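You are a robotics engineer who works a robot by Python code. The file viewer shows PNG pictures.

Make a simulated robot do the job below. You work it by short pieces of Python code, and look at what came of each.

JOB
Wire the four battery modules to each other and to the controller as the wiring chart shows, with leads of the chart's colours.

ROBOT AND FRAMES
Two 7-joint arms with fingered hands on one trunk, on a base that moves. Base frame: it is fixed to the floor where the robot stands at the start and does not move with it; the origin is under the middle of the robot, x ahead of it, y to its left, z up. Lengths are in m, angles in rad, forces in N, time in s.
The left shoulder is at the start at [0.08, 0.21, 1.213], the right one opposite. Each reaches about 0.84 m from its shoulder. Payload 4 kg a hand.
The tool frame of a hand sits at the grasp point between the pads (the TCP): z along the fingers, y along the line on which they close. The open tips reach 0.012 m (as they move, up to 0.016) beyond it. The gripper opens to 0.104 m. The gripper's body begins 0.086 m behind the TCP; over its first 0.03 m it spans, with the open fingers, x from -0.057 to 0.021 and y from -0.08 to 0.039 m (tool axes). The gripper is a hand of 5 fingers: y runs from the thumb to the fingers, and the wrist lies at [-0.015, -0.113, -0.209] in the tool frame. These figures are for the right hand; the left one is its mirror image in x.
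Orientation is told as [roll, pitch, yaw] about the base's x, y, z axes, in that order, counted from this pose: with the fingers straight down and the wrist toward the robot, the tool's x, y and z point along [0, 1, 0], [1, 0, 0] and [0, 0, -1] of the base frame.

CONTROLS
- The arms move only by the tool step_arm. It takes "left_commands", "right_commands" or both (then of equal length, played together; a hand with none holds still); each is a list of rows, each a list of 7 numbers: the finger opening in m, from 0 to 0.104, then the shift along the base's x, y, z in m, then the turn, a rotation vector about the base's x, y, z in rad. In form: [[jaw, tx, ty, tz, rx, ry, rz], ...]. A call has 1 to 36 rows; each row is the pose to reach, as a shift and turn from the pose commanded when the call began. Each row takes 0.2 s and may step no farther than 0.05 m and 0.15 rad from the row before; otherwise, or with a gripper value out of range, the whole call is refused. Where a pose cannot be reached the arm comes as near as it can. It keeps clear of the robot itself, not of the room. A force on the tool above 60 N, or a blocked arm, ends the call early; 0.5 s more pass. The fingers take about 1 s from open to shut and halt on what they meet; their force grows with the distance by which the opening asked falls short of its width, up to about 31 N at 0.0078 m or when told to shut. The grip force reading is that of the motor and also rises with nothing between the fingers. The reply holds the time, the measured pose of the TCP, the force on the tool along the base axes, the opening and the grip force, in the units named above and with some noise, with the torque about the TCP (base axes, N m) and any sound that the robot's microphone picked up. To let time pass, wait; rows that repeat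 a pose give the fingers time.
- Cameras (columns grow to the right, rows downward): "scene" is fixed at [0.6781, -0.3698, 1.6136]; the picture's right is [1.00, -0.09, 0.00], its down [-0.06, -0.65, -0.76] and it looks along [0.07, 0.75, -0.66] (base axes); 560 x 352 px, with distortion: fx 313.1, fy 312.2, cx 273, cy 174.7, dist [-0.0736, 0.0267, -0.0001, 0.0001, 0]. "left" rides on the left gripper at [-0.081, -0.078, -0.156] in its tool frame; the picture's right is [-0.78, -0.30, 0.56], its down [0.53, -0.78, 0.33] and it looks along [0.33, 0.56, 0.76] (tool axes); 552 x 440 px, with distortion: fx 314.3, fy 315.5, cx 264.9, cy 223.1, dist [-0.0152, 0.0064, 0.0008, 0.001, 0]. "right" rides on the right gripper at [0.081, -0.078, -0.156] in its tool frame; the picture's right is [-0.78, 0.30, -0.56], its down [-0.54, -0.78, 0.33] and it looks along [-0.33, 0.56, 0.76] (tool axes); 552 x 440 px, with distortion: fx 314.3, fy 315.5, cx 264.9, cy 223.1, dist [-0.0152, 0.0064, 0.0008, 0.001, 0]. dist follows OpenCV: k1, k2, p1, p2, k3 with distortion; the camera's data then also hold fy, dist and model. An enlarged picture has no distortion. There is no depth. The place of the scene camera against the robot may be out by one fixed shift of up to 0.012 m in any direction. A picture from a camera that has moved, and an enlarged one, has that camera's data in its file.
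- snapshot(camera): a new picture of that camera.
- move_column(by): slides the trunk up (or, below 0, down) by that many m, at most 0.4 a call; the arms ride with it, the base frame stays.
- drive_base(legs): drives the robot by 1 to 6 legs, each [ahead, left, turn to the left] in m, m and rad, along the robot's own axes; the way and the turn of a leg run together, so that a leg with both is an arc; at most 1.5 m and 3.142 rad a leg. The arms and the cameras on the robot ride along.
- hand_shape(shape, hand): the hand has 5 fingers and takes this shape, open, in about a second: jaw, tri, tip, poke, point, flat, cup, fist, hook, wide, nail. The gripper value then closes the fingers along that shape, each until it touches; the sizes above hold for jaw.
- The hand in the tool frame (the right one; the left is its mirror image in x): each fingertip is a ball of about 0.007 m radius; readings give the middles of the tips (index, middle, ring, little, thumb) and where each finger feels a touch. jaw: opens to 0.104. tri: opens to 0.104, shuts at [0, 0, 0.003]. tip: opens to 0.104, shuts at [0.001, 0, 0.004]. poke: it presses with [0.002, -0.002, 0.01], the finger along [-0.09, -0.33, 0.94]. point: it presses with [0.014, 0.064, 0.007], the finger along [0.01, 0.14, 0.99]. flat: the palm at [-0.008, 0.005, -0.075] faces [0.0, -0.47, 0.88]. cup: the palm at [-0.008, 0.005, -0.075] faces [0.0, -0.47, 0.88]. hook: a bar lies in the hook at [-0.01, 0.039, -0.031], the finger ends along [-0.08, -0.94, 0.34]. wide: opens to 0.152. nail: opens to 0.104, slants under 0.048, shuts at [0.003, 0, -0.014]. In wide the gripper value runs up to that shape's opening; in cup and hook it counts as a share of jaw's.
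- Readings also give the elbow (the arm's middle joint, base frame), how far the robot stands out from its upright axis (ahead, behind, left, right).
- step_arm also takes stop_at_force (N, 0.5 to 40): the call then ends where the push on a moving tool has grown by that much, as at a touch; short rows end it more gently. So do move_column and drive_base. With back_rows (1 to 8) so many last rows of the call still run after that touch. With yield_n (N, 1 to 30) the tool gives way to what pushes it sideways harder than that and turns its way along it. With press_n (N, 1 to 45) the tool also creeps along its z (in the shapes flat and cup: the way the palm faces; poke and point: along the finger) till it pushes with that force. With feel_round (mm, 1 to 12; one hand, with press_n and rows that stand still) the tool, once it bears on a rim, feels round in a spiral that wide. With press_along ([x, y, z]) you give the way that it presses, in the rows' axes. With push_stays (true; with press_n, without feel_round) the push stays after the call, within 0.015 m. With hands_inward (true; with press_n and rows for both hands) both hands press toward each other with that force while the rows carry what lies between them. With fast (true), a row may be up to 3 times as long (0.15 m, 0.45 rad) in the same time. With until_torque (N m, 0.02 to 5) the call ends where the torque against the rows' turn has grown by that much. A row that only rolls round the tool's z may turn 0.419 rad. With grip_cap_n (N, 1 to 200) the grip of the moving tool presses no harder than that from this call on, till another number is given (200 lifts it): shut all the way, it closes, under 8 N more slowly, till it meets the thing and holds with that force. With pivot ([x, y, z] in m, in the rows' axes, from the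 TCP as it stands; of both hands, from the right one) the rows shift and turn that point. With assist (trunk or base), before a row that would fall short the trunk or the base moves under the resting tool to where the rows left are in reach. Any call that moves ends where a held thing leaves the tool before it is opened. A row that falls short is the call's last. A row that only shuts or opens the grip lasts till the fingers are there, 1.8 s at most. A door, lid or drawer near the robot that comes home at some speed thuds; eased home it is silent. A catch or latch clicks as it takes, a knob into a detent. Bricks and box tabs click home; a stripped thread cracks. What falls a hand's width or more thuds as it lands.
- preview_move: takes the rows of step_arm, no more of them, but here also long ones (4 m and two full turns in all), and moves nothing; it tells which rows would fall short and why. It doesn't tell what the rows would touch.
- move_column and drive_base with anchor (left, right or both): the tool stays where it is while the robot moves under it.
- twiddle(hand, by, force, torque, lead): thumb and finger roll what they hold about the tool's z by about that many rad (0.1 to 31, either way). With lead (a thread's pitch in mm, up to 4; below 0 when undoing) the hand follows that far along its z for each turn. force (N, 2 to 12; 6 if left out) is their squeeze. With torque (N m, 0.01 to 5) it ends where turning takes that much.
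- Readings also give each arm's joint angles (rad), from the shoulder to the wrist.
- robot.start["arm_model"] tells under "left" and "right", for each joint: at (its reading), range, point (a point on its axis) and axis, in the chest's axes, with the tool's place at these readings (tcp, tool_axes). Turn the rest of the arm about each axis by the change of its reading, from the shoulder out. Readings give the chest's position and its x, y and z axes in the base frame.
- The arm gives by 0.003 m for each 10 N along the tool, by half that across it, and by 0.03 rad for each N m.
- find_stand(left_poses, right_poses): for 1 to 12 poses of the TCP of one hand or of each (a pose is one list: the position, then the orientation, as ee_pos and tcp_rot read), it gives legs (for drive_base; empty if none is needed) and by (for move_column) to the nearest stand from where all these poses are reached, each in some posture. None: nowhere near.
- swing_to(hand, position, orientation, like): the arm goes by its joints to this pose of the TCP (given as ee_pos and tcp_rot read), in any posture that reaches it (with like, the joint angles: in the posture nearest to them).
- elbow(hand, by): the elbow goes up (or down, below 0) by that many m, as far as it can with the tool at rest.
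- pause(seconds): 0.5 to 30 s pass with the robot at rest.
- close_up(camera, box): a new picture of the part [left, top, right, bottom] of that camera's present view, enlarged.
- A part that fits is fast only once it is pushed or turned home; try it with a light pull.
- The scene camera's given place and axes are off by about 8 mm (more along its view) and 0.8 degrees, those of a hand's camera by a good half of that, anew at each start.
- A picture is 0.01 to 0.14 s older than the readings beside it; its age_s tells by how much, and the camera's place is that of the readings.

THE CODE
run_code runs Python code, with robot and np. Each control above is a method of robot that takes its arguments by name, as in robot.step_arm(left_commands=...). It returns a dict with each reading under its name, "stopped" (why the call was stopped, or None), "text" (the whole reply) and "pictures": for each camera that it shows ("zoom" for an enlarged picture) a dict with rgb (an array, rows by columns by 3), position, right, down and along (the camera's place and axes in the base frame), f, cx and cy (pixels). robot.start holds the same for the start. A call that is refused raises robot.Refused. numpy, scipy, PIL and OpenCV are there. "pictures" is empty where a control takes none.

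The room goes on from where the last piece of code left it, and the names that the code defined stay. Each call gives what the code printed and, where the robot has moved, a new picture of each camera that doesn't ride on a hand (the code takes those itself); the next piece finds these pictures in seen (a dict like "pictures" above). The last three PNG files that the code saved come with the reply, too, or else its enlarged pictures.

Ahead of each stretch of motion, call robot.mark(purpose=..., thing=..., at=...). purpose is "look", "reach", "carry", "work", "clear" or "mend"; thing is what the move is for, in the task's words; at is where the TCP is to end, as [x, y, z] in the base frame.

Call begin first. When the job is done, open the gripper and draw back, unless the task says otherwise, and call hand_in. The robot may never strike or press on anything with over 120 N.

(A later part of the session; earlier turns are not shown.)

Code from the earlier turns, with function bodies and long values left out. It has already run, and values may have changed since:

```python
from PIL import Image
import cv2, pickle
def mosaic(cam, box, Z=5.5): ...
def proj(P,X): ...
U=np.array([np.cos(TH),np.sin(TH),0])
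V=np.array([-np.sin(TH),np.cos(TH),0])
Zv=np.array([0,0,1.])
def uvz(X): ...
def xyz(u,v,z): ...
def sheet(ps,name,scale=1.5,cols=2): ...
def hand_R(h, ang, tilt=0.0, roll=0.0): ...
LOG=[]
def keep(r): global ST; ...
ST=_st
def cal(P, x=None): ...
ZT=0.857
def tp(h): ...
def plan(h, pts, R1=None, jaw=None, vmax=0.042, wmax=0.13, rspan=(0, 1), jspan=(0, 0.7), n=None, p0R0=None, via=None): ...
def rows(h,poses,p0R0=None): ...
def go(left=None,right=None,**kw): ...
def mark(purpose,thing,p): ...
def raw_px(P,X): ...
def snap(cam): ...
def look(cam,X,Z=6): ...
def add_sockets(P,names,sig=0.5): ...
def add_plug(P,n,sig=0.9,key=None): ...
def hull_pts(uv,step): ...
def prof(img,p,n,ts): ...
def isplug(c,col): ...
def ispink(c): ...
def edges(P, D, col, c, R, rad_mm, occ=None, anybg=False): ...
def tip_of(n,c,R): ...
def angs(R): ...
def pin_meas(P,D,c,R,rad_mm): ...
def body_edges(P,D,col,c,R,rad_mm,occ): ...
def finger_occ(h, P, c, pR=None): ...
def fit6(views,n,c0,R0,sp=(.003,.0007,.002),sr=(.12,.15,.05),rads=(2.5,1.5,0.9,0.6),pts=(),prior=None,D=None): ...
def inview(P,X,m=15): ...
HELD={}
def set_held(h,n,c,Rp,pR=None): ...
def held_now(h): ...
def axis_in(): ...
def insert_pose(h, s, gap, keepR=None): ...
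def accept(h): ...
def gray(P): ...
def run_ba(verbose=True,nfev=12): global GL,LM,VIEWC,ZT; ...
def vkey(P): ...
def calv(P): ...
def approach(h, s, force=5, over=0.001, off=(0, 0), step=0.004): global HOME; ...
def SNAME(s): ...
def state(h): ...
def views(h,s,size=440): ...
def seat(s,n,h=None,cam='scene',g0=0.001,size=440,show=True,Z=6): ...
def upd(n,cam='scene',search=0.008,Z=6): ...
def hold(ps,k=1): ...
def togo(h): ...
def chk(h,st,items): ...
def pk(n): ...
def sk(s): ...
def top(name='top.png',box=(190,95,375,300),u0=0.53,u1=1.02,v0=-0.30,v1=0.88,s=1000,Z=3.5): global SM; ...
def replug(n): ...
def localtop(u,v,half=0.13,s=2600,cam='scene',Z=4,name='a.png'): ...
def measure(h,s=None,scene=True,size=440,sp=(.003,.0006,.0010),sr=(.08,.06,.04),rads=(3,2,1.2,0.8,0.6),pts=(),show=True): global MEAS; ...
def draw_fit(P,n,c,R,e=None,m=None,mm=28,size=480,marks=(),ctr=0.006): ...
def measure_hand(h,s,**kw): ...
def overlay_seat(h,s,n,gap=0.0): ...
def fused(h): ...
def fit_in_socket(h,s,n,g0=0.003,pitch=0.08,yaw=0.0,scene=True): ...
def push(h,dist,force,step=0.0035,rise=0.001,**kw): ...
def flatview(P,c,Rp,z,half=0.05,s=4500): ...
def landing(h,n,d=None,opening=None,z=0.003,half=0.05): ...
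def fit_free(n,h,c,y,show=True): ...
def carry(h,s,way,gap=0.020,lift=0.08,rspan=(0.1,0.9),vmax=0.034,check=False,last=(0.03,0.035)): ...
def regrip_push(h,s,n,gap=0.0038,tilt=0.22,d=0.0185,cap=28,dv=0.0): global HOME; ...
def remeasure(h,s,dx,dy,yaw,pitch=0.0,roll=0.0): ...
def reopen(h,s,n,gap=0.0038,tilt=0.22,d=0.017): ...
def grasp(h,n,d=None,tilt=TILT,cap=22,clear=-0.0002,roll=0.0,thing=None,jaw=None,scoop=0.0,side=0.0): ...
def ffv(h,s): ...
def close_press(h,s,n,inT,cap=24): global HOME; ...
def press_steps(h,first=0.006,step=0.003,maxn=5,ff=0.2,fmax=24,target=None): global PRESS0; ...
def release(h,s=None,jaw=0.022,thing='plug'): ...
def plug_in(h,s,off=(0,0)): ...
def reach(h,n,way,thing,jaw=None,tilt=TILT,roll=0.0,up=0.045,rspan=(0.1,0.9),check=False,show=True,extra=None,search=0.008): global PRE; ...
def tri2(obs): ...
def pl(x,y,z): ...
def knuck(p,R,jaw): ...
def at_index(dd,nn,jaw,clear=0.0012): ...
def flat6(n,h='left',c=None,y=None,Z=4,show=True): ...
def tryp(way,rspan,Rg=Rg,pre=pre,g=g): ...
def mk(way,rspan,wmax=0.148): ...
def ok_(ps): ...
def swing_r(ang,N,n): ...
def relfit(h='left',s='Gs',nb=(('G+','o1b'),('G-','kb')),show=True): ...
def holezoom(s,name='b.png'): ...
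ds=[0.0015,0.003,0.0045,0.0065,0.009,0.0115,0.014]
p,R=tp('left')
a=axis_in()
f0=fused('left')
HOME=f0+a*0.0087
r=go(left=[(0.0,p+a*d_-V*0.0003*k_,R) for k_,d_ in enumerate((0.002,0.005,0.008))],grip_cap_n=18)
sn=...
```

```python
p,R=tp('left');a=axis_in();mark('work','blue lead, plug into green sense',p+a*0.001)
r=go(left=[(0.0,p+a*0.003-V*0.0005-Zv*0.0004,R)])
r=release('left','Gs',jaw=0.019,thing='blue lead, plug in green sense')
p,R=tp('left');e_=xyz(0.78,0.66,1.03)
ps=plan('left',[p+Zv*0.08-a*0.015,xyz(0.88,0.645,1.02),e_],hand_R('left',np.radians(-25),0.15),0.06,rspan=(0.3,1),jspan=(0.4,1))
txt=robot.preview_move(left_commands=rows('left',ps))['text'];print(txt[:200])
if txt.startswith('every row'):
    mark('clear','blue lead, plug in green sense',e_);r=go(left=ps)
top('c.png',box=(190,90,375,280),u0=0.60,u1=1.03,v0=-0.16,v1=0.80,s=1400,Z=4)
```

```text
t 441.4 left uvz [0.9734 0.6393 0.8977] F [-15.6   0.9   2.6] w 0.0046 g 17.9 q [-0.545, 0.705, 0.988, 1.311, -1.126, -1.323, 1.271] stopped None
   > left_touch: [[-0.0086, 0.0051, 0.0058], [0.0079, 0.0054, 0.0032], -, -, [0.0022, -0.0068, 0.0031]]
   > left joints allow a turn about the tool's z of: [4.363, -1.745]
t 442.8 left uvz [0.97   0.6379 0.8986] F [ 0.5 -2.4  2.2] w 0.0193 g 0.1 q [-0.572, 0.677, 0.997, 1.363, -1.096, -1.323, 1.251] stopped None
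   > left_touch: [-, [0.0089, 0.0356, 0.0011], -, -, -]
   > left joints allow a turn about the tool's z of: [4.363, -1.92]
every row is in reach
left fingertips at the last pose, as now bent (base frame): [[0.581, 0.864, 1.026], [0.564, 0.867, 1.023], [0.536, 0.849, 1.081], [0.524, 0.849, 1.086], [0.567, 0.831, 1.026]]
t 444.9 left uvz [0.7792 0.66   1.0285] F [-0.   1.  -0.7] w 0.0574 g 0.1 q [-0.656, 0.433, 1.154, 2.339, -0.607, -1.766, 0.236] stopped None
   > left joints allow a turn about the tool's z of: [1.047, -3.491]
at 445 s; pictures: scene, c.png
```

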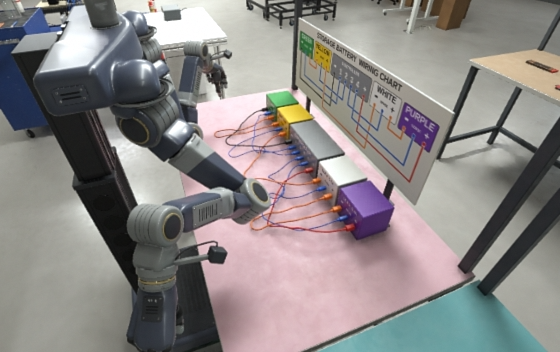

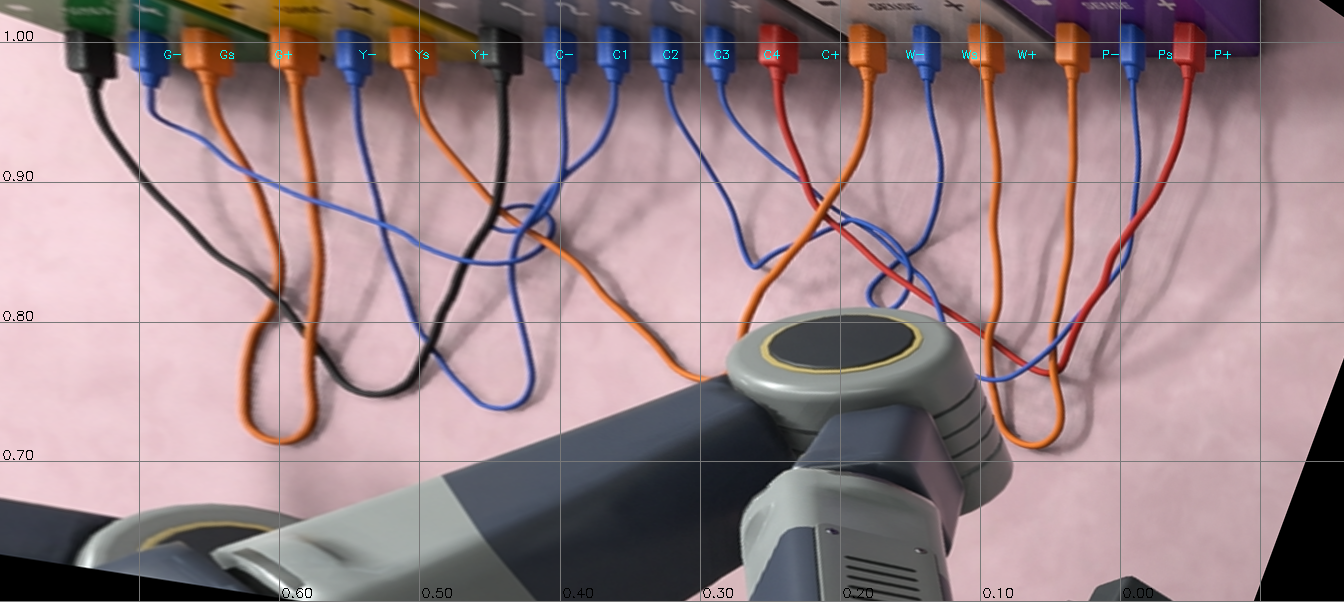

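```python
order=[('G-','kb'),('Gs','b2b'),('G+','o1b'),('Y-','o1a'),('Ys','b1b'),('Y+','o2b'),('C-','ka'),('C1','b2a'),('C2','b1a'),('C3','b3a'),('C4','b4a'),('C+','rb'),('W-','o2a'),('Ws','b3b'),('W+','o3a'),('P-','o3b'),('Ps','b4b'),('P+','ra')]
ims=[]
for s,n in order:
    im=np.ascontiguousarray(seat(s,n,show=False,size=240,g0=0.0005));cv2.putText(im,s,(6,22),0,0.7,(255,255,0),2);ims.append(im)
sheet(ims,'a.png',1,6)
M=mosaic('scene',[295,10,460,205],5);M['cam']='scene';M=cal(M)
s_=1500;vs_=np.arange(0.76,-0.12,-1/s_);zs=np.arange(1.36,0.95,-1/s_)
VV,ZZ=np.meshgrid(vs_,zs);X=1.145*U+VV[...,None]*V+ZZ[...,None]*Zv
uv=proj(M,X.reshape(-1,3)).reshape(*VV.shape,2).astype(np.float32)
Image.fromarray(cv2.remap(M['rgb'],uv[...,0],uv[...,1],cv2.INTER_CUBIC)).save('b.png')
```

```text
G- gap mm 0.5 side [-0.  -0.2] [ 0.7  0.2 -4.1] 0.19 [[60, 11, 0, False]] [0.4 0.8 0.6]
Gs gap mm 0.6 side [ 0. -0.] [ 0.7  0.3 -1.2] 0.15 [[75, 16, 0, False]] [0.4 0.8 0.6]
G+ gap mm -0.3 side [ 0.1 -0.1] [ 0.9  0.  -1.3] 0.19 [[80, 12, 0, False]] [0.3 0.8 0.5]
Y- gap mm -0.5 side [-0.  -0.1] [ 0.3 -0.4  0.7] 0.28 [[53, 11, 0, False]] [0.4 0.7 0.6]
Ys gap mm 0.3 side [ 0. -0.] [ 0.4 -0.1 -1.7] 0.16 [[82, 17, 0, False]] [0.3 0.8 0.5]
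Y+ gap mm -0.6 side [0.  0.1] [ 0.7  0.7 -0.7] 0.27 [[27, 12, 0, False]] [0.4 0.8 0.8]
C- gap mm -0.5 side [-0.2 -0.1] [ 0.4 -0.1 -0.1] 0.23 [[54, 12, 0, False]] [0.4 0.7 0.6]
C1 gap mm -0.2 side [0.2 0.1] [ 0.6 -0.2 -1.9] 0.21 [[82, 18, 0, False]] [0.4 0.8 0.6]
C2 gap mm -0.3 side [0. 0.] [ 0.6  0.2 -1.5] 0.13 [[78, 18, 0, False]] [0.4 0.8 0.7]
C3 gap mm -0.3 side [ 0. -0.] [ 0.5  0.1 -1.4] 0.22 [[82, 17, 0, False]] [0.3 0.7 0.6]
C4 gap mm -0.2 side [-0.  -0.2] [ 0.5 -0.2 -0.1] 0.19 [[78, 18, 0, False]] [0.4 0.8 0.8]
C+ gap mm -0.1 side [0.4 0.3] [ 0.5 -0.2  0.1] 0.27 [[96, 12, 0, False]] [0.4 0.8 0.8]
W- gap mm -0.0 side [ 0.2 -0.1] [ 0.7 -0.4 -1.3] 0.24 [[96, 12, 0, False]] [0.3 0.6 0.7]
Ws gap mm -0.1 side [ 0.1 -0.1] [ 0.6 -0.3  1.8] 0.18 [[84, 17, 0, False]] [0.3 0.7 0.7]
W+ gap mm 0.1 side [-0.2 -0.5] [ 0.9 -0.6  0.4] 0.3 [[95, 11, 0, False]] [0.4 0.6 0.7]
P- gap mm -0.0 side [0.3 0.1] [ 0.  -0.2 -0.9] 0.16 [[95, 11, 0, False]] [0.3 0.5 0.6]
Ps gap mm 0.0 side [0.2 0.3] [ 0.8  1.  -4.5] 0.22 [[76, 18, 0, False]] [0.4 0.6 0.8]
P+ gap mm -0.4 side [0.2 0.2] [-3.1 -0.6 -2.1] 0.36 [[83, 11, 0, False]] [0.5 0.7 0.9]
at 445 s; pictures: a.png, b.png
```

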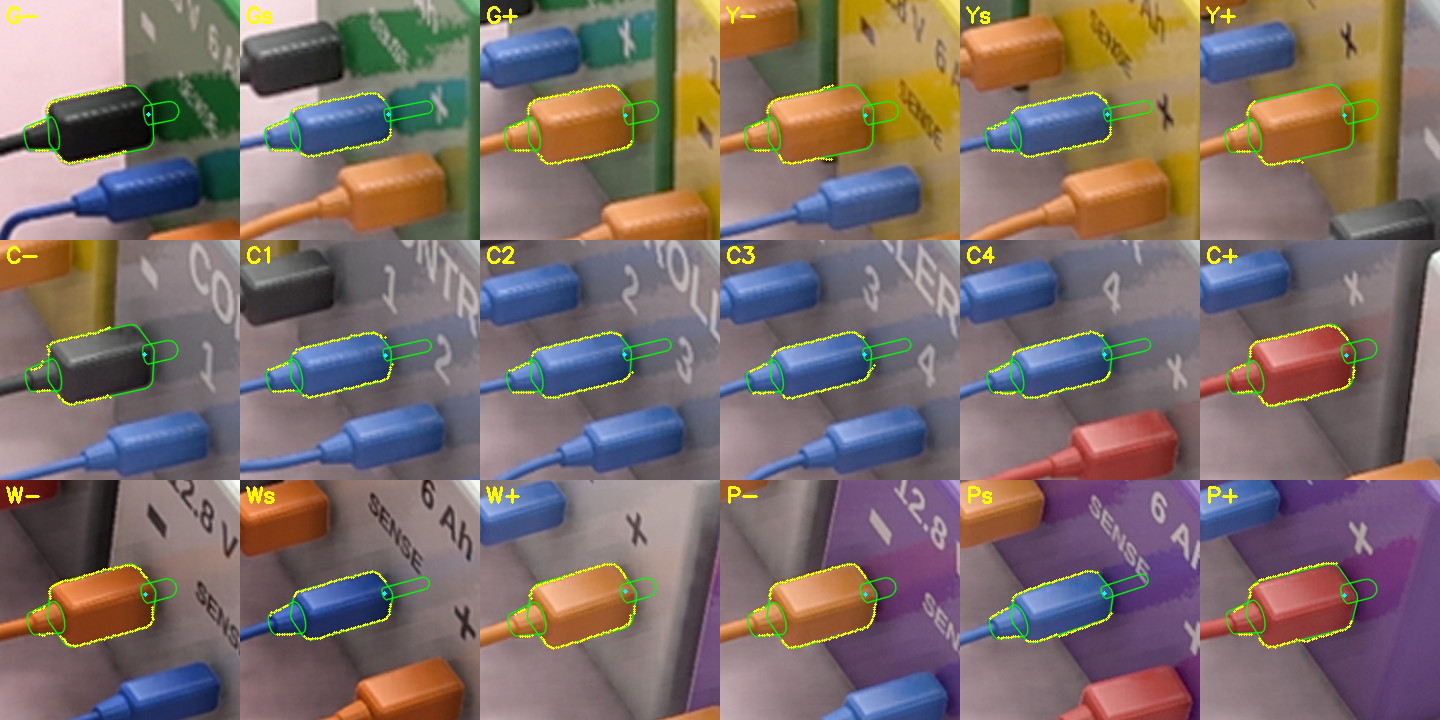

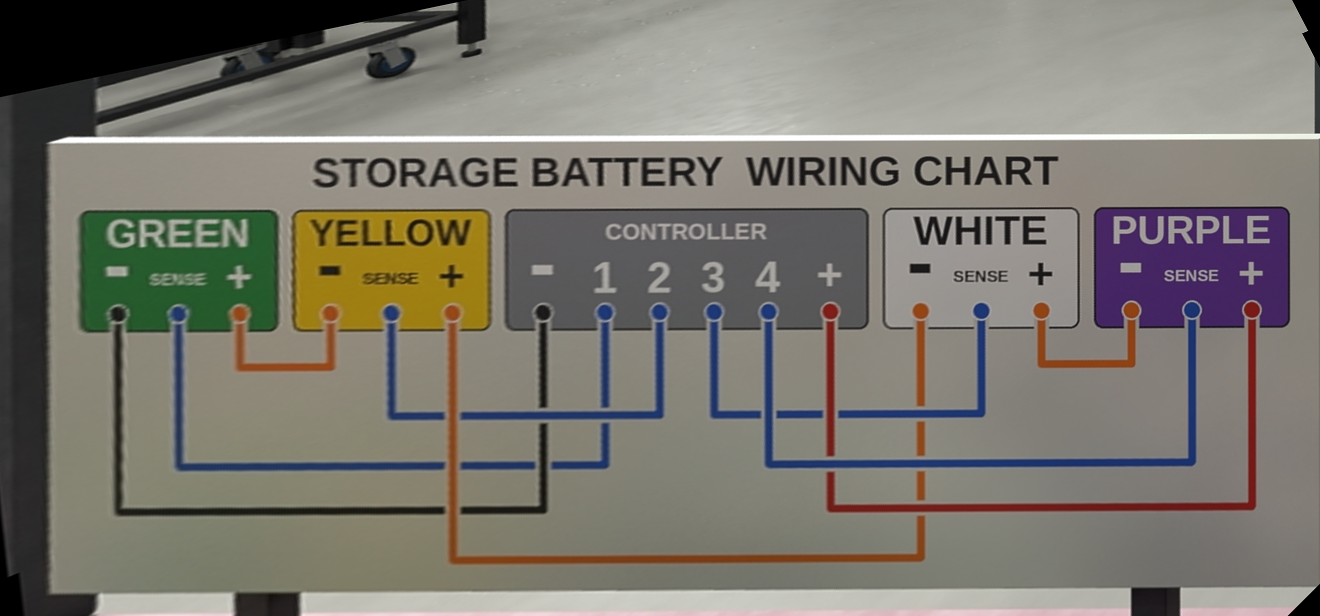

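```python
ims=[]
for s,n in order[:3]:
    for k in range(2): seat(s,n,show=False,g0=0.0)
P=cal(look('left',LM['Gs']-axis_in()*0.02,3.5));ims.append(cv2.resize(P['rgb'],None,fx=1.4,fy=1.4,interpolation=cv2.INTER_CUBIC))
X=xyz(0.86,0.16,ZT+0.01);P1=cal(look('scene',X,6));ims.append(cv2.resize(P1['rgb'],None,fx=1.7,fy=1.7,interpolation=cv2.INTER_CUBIC))
sheet(ims,'a.png',1,2)
print(ST['left_grip_width'],ST['right_grip_width'],uvz(tp('left')[0]),uvz(tp('right')[0]))
```

```text
G- gap mm 0.5 side [-0.1 -0.1] [ 0.6  0.3 -3.7] 0.18 [[60, 11, 0, False]] [0.4 0.8 0.6]
G- gap mm 0.4 side [-0.1 -0.1] [ 0.5  0.3 -2.5] 0.2 [[61, 11, 0, False]] [0.4 0.7 0.5]
Gs gap mm 0.6 side [ 0. -0.] [ 0.7  0.3 -1.3] 0.15 [[75, 16, 0, False]] [0.4 0.8 0.6]
Gs gap mm 0.6 side [ 0. -0.] [ 0.7  0.2 -1.4] 0.16 [[75, 16, 0, False]] [0.4 0.8 0.6]
G+ gap mm -0.4 side [ 0.1 -0.1] [ 0.9  0.1 -2.2] 0.19 [[80, 12, 0, False]] [0.3 0.7 0.5]
G+ gap mm -0.4 side [ 0.1 -0.1] [ 1.   0.1 -2. ] 0.2 [[80, 12, 0, False]] [0.3 0.7 0.5]
0.0574 0.0479 [0.7792 0.66   1.0285] [ 0.465  -0.2845  1.0118]
at 445 s; pictures: a.png
```

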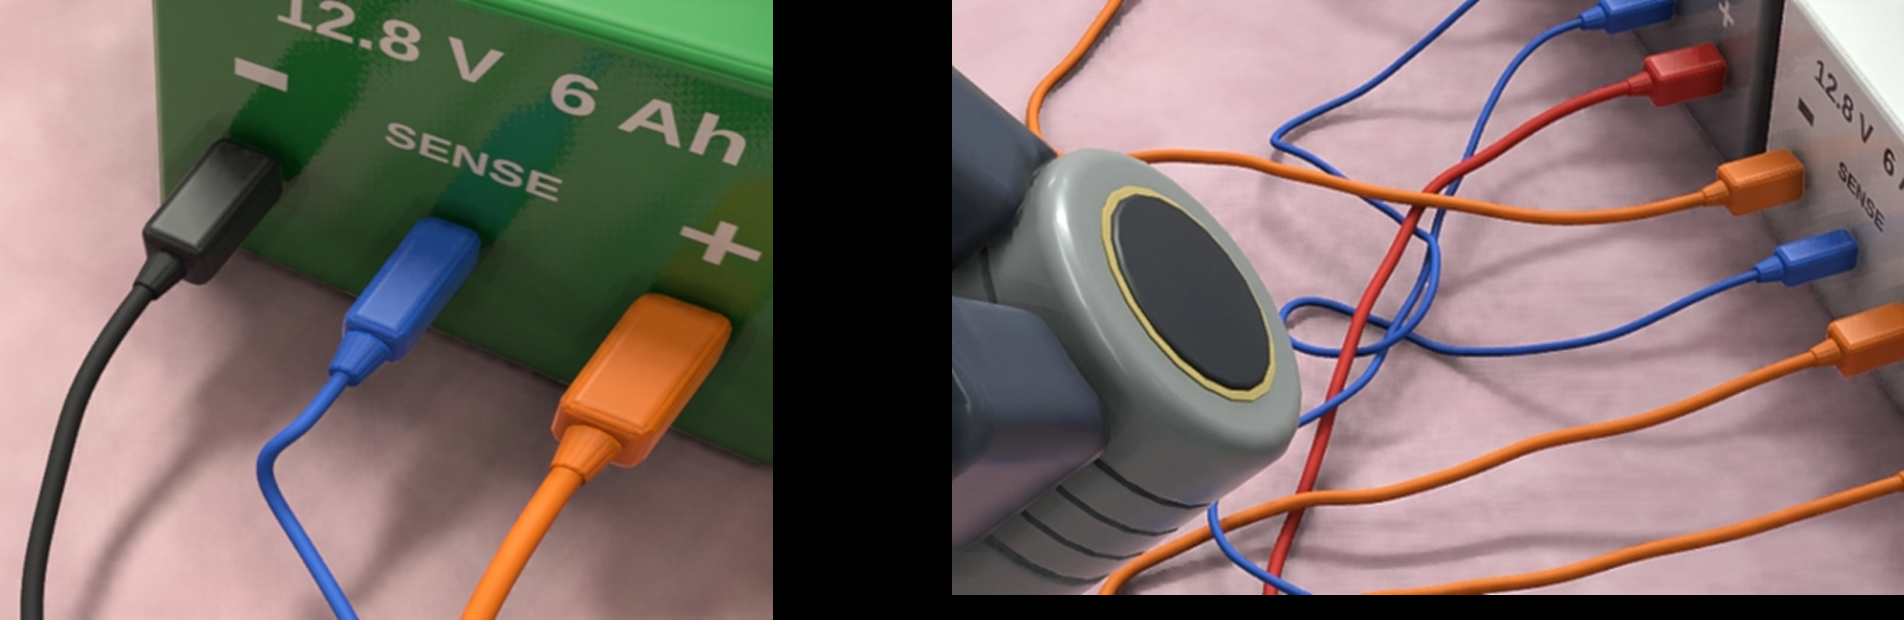

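```python
ims=[]
for s,n in order[:6]:
    try: ims.append(seat(s,n,cam='left',show=False,g0=0.0,size=400,Z=6))
    except Exception as e: print(s,e)
sheet(ims,'a.png',1,3)
# where the faces are in this picture: the modules' top front edges
for v0_,v1_ in ((0.59,0.68),(0.45,0.545)):
    X=xyz(0.986,(v0_+v1_)/2,0.8513);P=cal(look('left',X,3));print(proj(P,X))
```

```text
G- gap mm 0.2 side [0.7 0. ] [-0.  -0.3 -0.4] 0.29 [[39, 13, 0, False]] [0.3 0.4 0.8]
Gs gap mm 0.2 side [-0.   0.1] [ 1.   0.6 -1.7] 0.12 [[83, 21, 0, False]] [0.3 0.2 0.8]
G+ gap mm -0.3 side [-0.2 -0.1] [ 1.7 -0.4 -1.1] 0.11 [[107, 14, 0, False]] [0.3 0.2 0.7]
numpy/_core/fromnumeric.py:3860: RuntimeWarning: Mean of empty slice.
  return _methods._mean(a, axis=axis, dtype=dtype,
numpy/_core/_methods.py:144: RuntimeWarning: invalid value encountered in scalar divide
  ret = ret.dtype.type(ret / rcount)
Y- gap mm -0.0 side [0. 0.] [0.3 0.  0. ] nan [[0, 0, 0, False]] [4.  0.8 0.8]
Ys gap mm 0.0 side [0. 0.] [0.3 0.  0. ] nan [[0, 0, 0, False]] [4.  0.9 0.9]
Y+ gap mm -0.0 side [0. 0.] [0.3 0.  0. ] nan [[0, 0, 0, False]] [4.  0.8 0.8]
[320.0267 223.89  ]
[851.4501 224.09  ]
at 445 s; pictures: a.png
```

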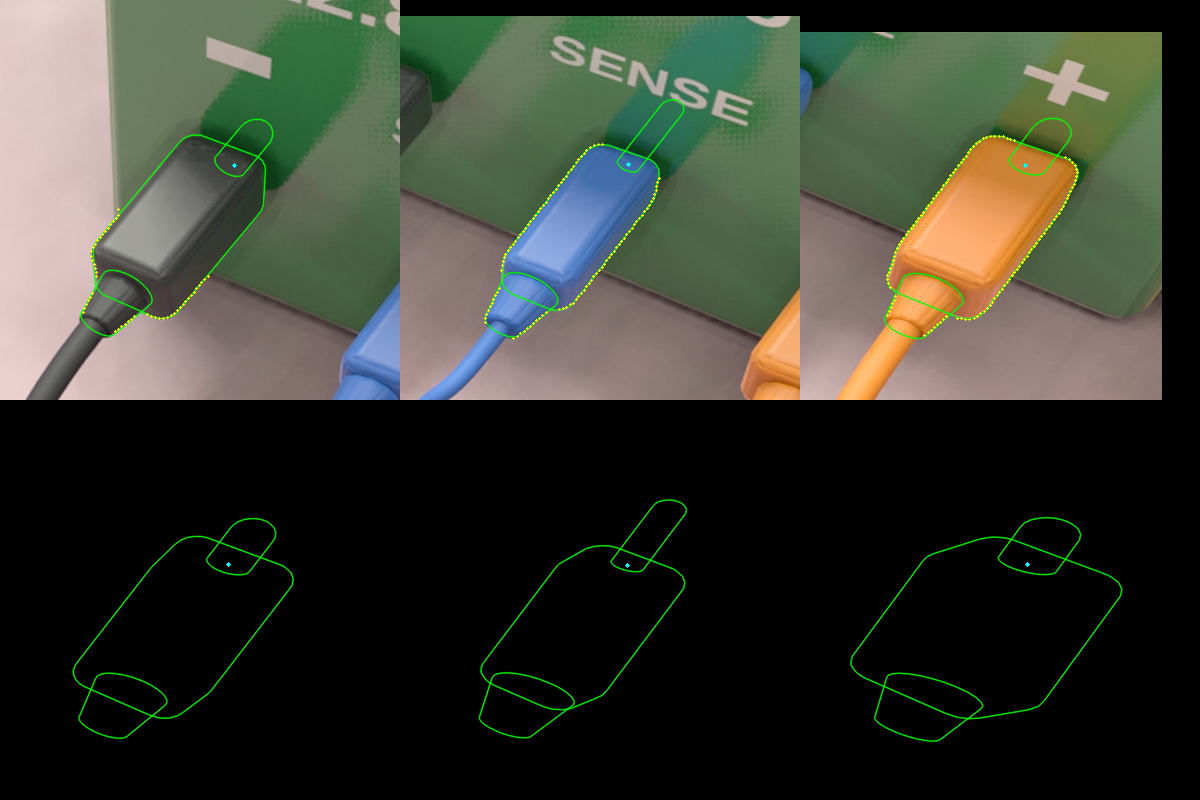

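```python
r=keep(robot.pause(seconds=4));print([l for l in r['text'].split('\n') if 'heard' in l or 'touch' in l])
for s,n in order[:3]: seat(s,n,cam='left',show=False,g0=0.0)
for s,n in order: seat(s,n,show=False,g0=0.0005)
```

```text
[]
G- gap mm 1.1 side [1.8 0.1] [ 0.1  0.  -1.4] 0.29 [[39, 14, 0, False]] [0.3 0.4 0.8]
Gs gap mm 1.0 side [0.9 0.3] [ 1.   0.7 -1.2] 0.13 [[84, 21, 0, False]] [0.3 0.2 0.9]
G+ gap mm 0.4 side [ 0.7 -0. ] [ 1.7 -0.2 -1.4] 0.1 [[106, 14, 0, False]] [0.3 0.1 0.7]
G- gap mm 0.4 side [-0.  -0.2] [ 0.5  0.3 -3.1] 0.19 [[60, 11, 0, False]] [0.4 0.7 0.5]
Gs gap mm 0.6 side [ 0. -0.] [ 0.7  0.3 -1.3] 0.15 [[75, 16, 0, False]] [0.4 0.8 0.6]
G+ gap mm -0.4 side [ 0.1 -0.1] [ 0.9 -0.1 -2.2] 0.2 [[80, 12, 0, False]] [0.3 0.7 0.5]
Y- gap mm -0.5 side [0.  0.1] [0.5 0.4 0. ] 0.32 [[54, 11, 0, False]] [0.4 0.7 0.5]
Ys gap mm 0.3 side [ 0. -0.] [ 0.5  0.  -2.3] 0.15 [[82, 17, 0, False]] [0.3 0.8 0.6]
Y+ gap mm -0.6 side [0.1 0.1] [ 0.8  0.8 -0.8] 0.21 [[26, 12, 0, False]] [0.4 0.8 0.9]
C- gap mm -0.7 side [-0.1 -0.1] [ 0.3 -0.  -1.7] 0.25 [[54, 12, 0, False]] [0.4 0.7 0.6]
C1 gap mm -0.2 side [0.2 0.1] [ 0.5 -0.2 -1.8] 0.18 [[81, 18, 0, False]] [0.4 0.8 0.7]
C2 gap mm -0.7 side [-0.   0.1] [ 0.2  0.3 -2.7] 0.27 [[80, 18, 0, False]] [0.4 0.7 0.6]
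C3 gap mm -0.4 side [-0. -0.] [ 0.4  0.2 -1.5] 0.24 [[82, 17, 0, False]] [0.4 0.7 0.6]
C4 gap mm -0.3 side [-0.1 -0.1] [ 0.4 -0.  -0.2] 0.23 [[79, 18, 0, False]] [0.4 0.7 0.6]
C+ gap mm -0.2 side [0.4 0.4] [ 0.4 -0.1  0. ] 0.26 [[96, 12, 0, False]] [0.4 0.7 0.7]
W- gap mm -0.0 side [ 0.2 -0.1] [ 0.7 -0.4 -1.3] 0.24 [[96, 12, 0, False]] [0.3 0.5 0.6]
Ws gap mm -0.0 side [-0.  0.] [0.1 0.2 0.8] 0.2 [[84, 18, 0, False]] [0.3 0.6 0.7]
W+ gap mm 0.2 side [-0.2 -0.5] [ 0.9 -0.7  0.3] 0.3 [[95, 11, 0, False]] [0.4 0.7 0.8]
P- gap mm -0.0 side [0.2 0.1] [-0.1 -0.2 -0.6] 0.16 [[95, 11, 0, False]] [0.3 0.5 0.7]
Ps gap mm 0.1 side [0.1 0.2] [ 0.5  0.4 -1.5] 0.19 [[75, 18, 0, False]] [0.4 0.6 0.7]
P+ gap mm -0.4 side [-0.1  0. ] [-4.5 -1.3 -1.5] 0.39 [[83, 11, 0, False]] [0.5 0.8 1.1]
at 449 s; pictures: scene, 2540_zoom.png, 2542_zoom.png, 2544_zoom.png
```

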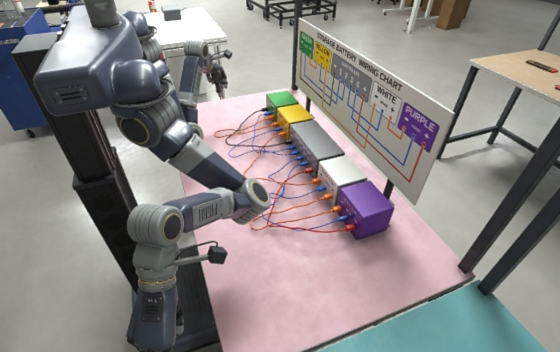

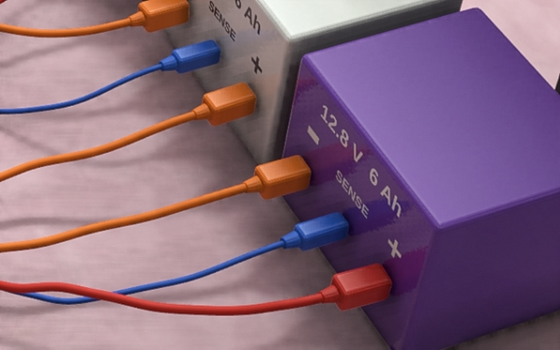

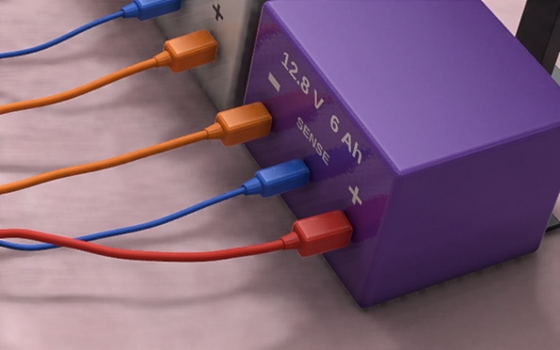

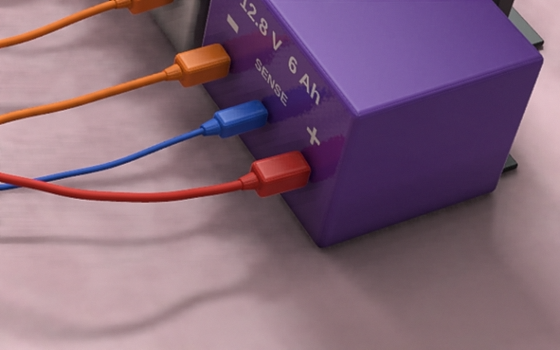

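```python
a=axis_in();R0=np.c_[a,np.cross(Zv,a),Zv];ims=[]
for s,n in (('P+','ra'),('P-','o3b'),('C+','rb')):
    c0=LM[s]-a*0.014;ims.append(draw_fit(cal(look('scene',c0,6)),n,c0,R0,mm=28,size=460,ctr=-0.002))
sheet(ims,'a.png',1,3)
```

```text
at 449 s; pictures: a.png
```

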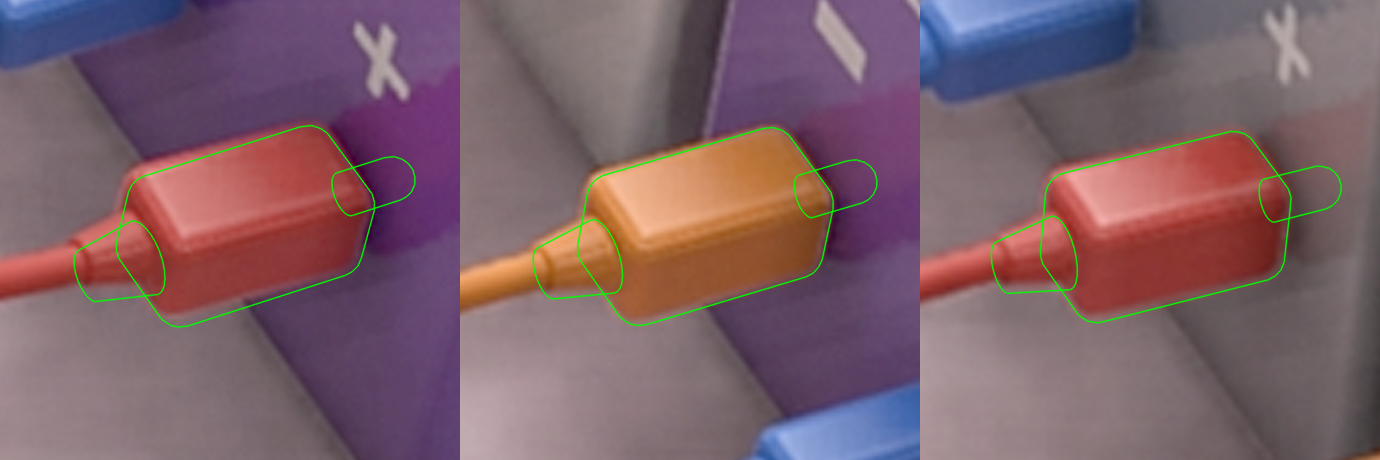

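Request:
hand_in()

```text
Handed in.
```

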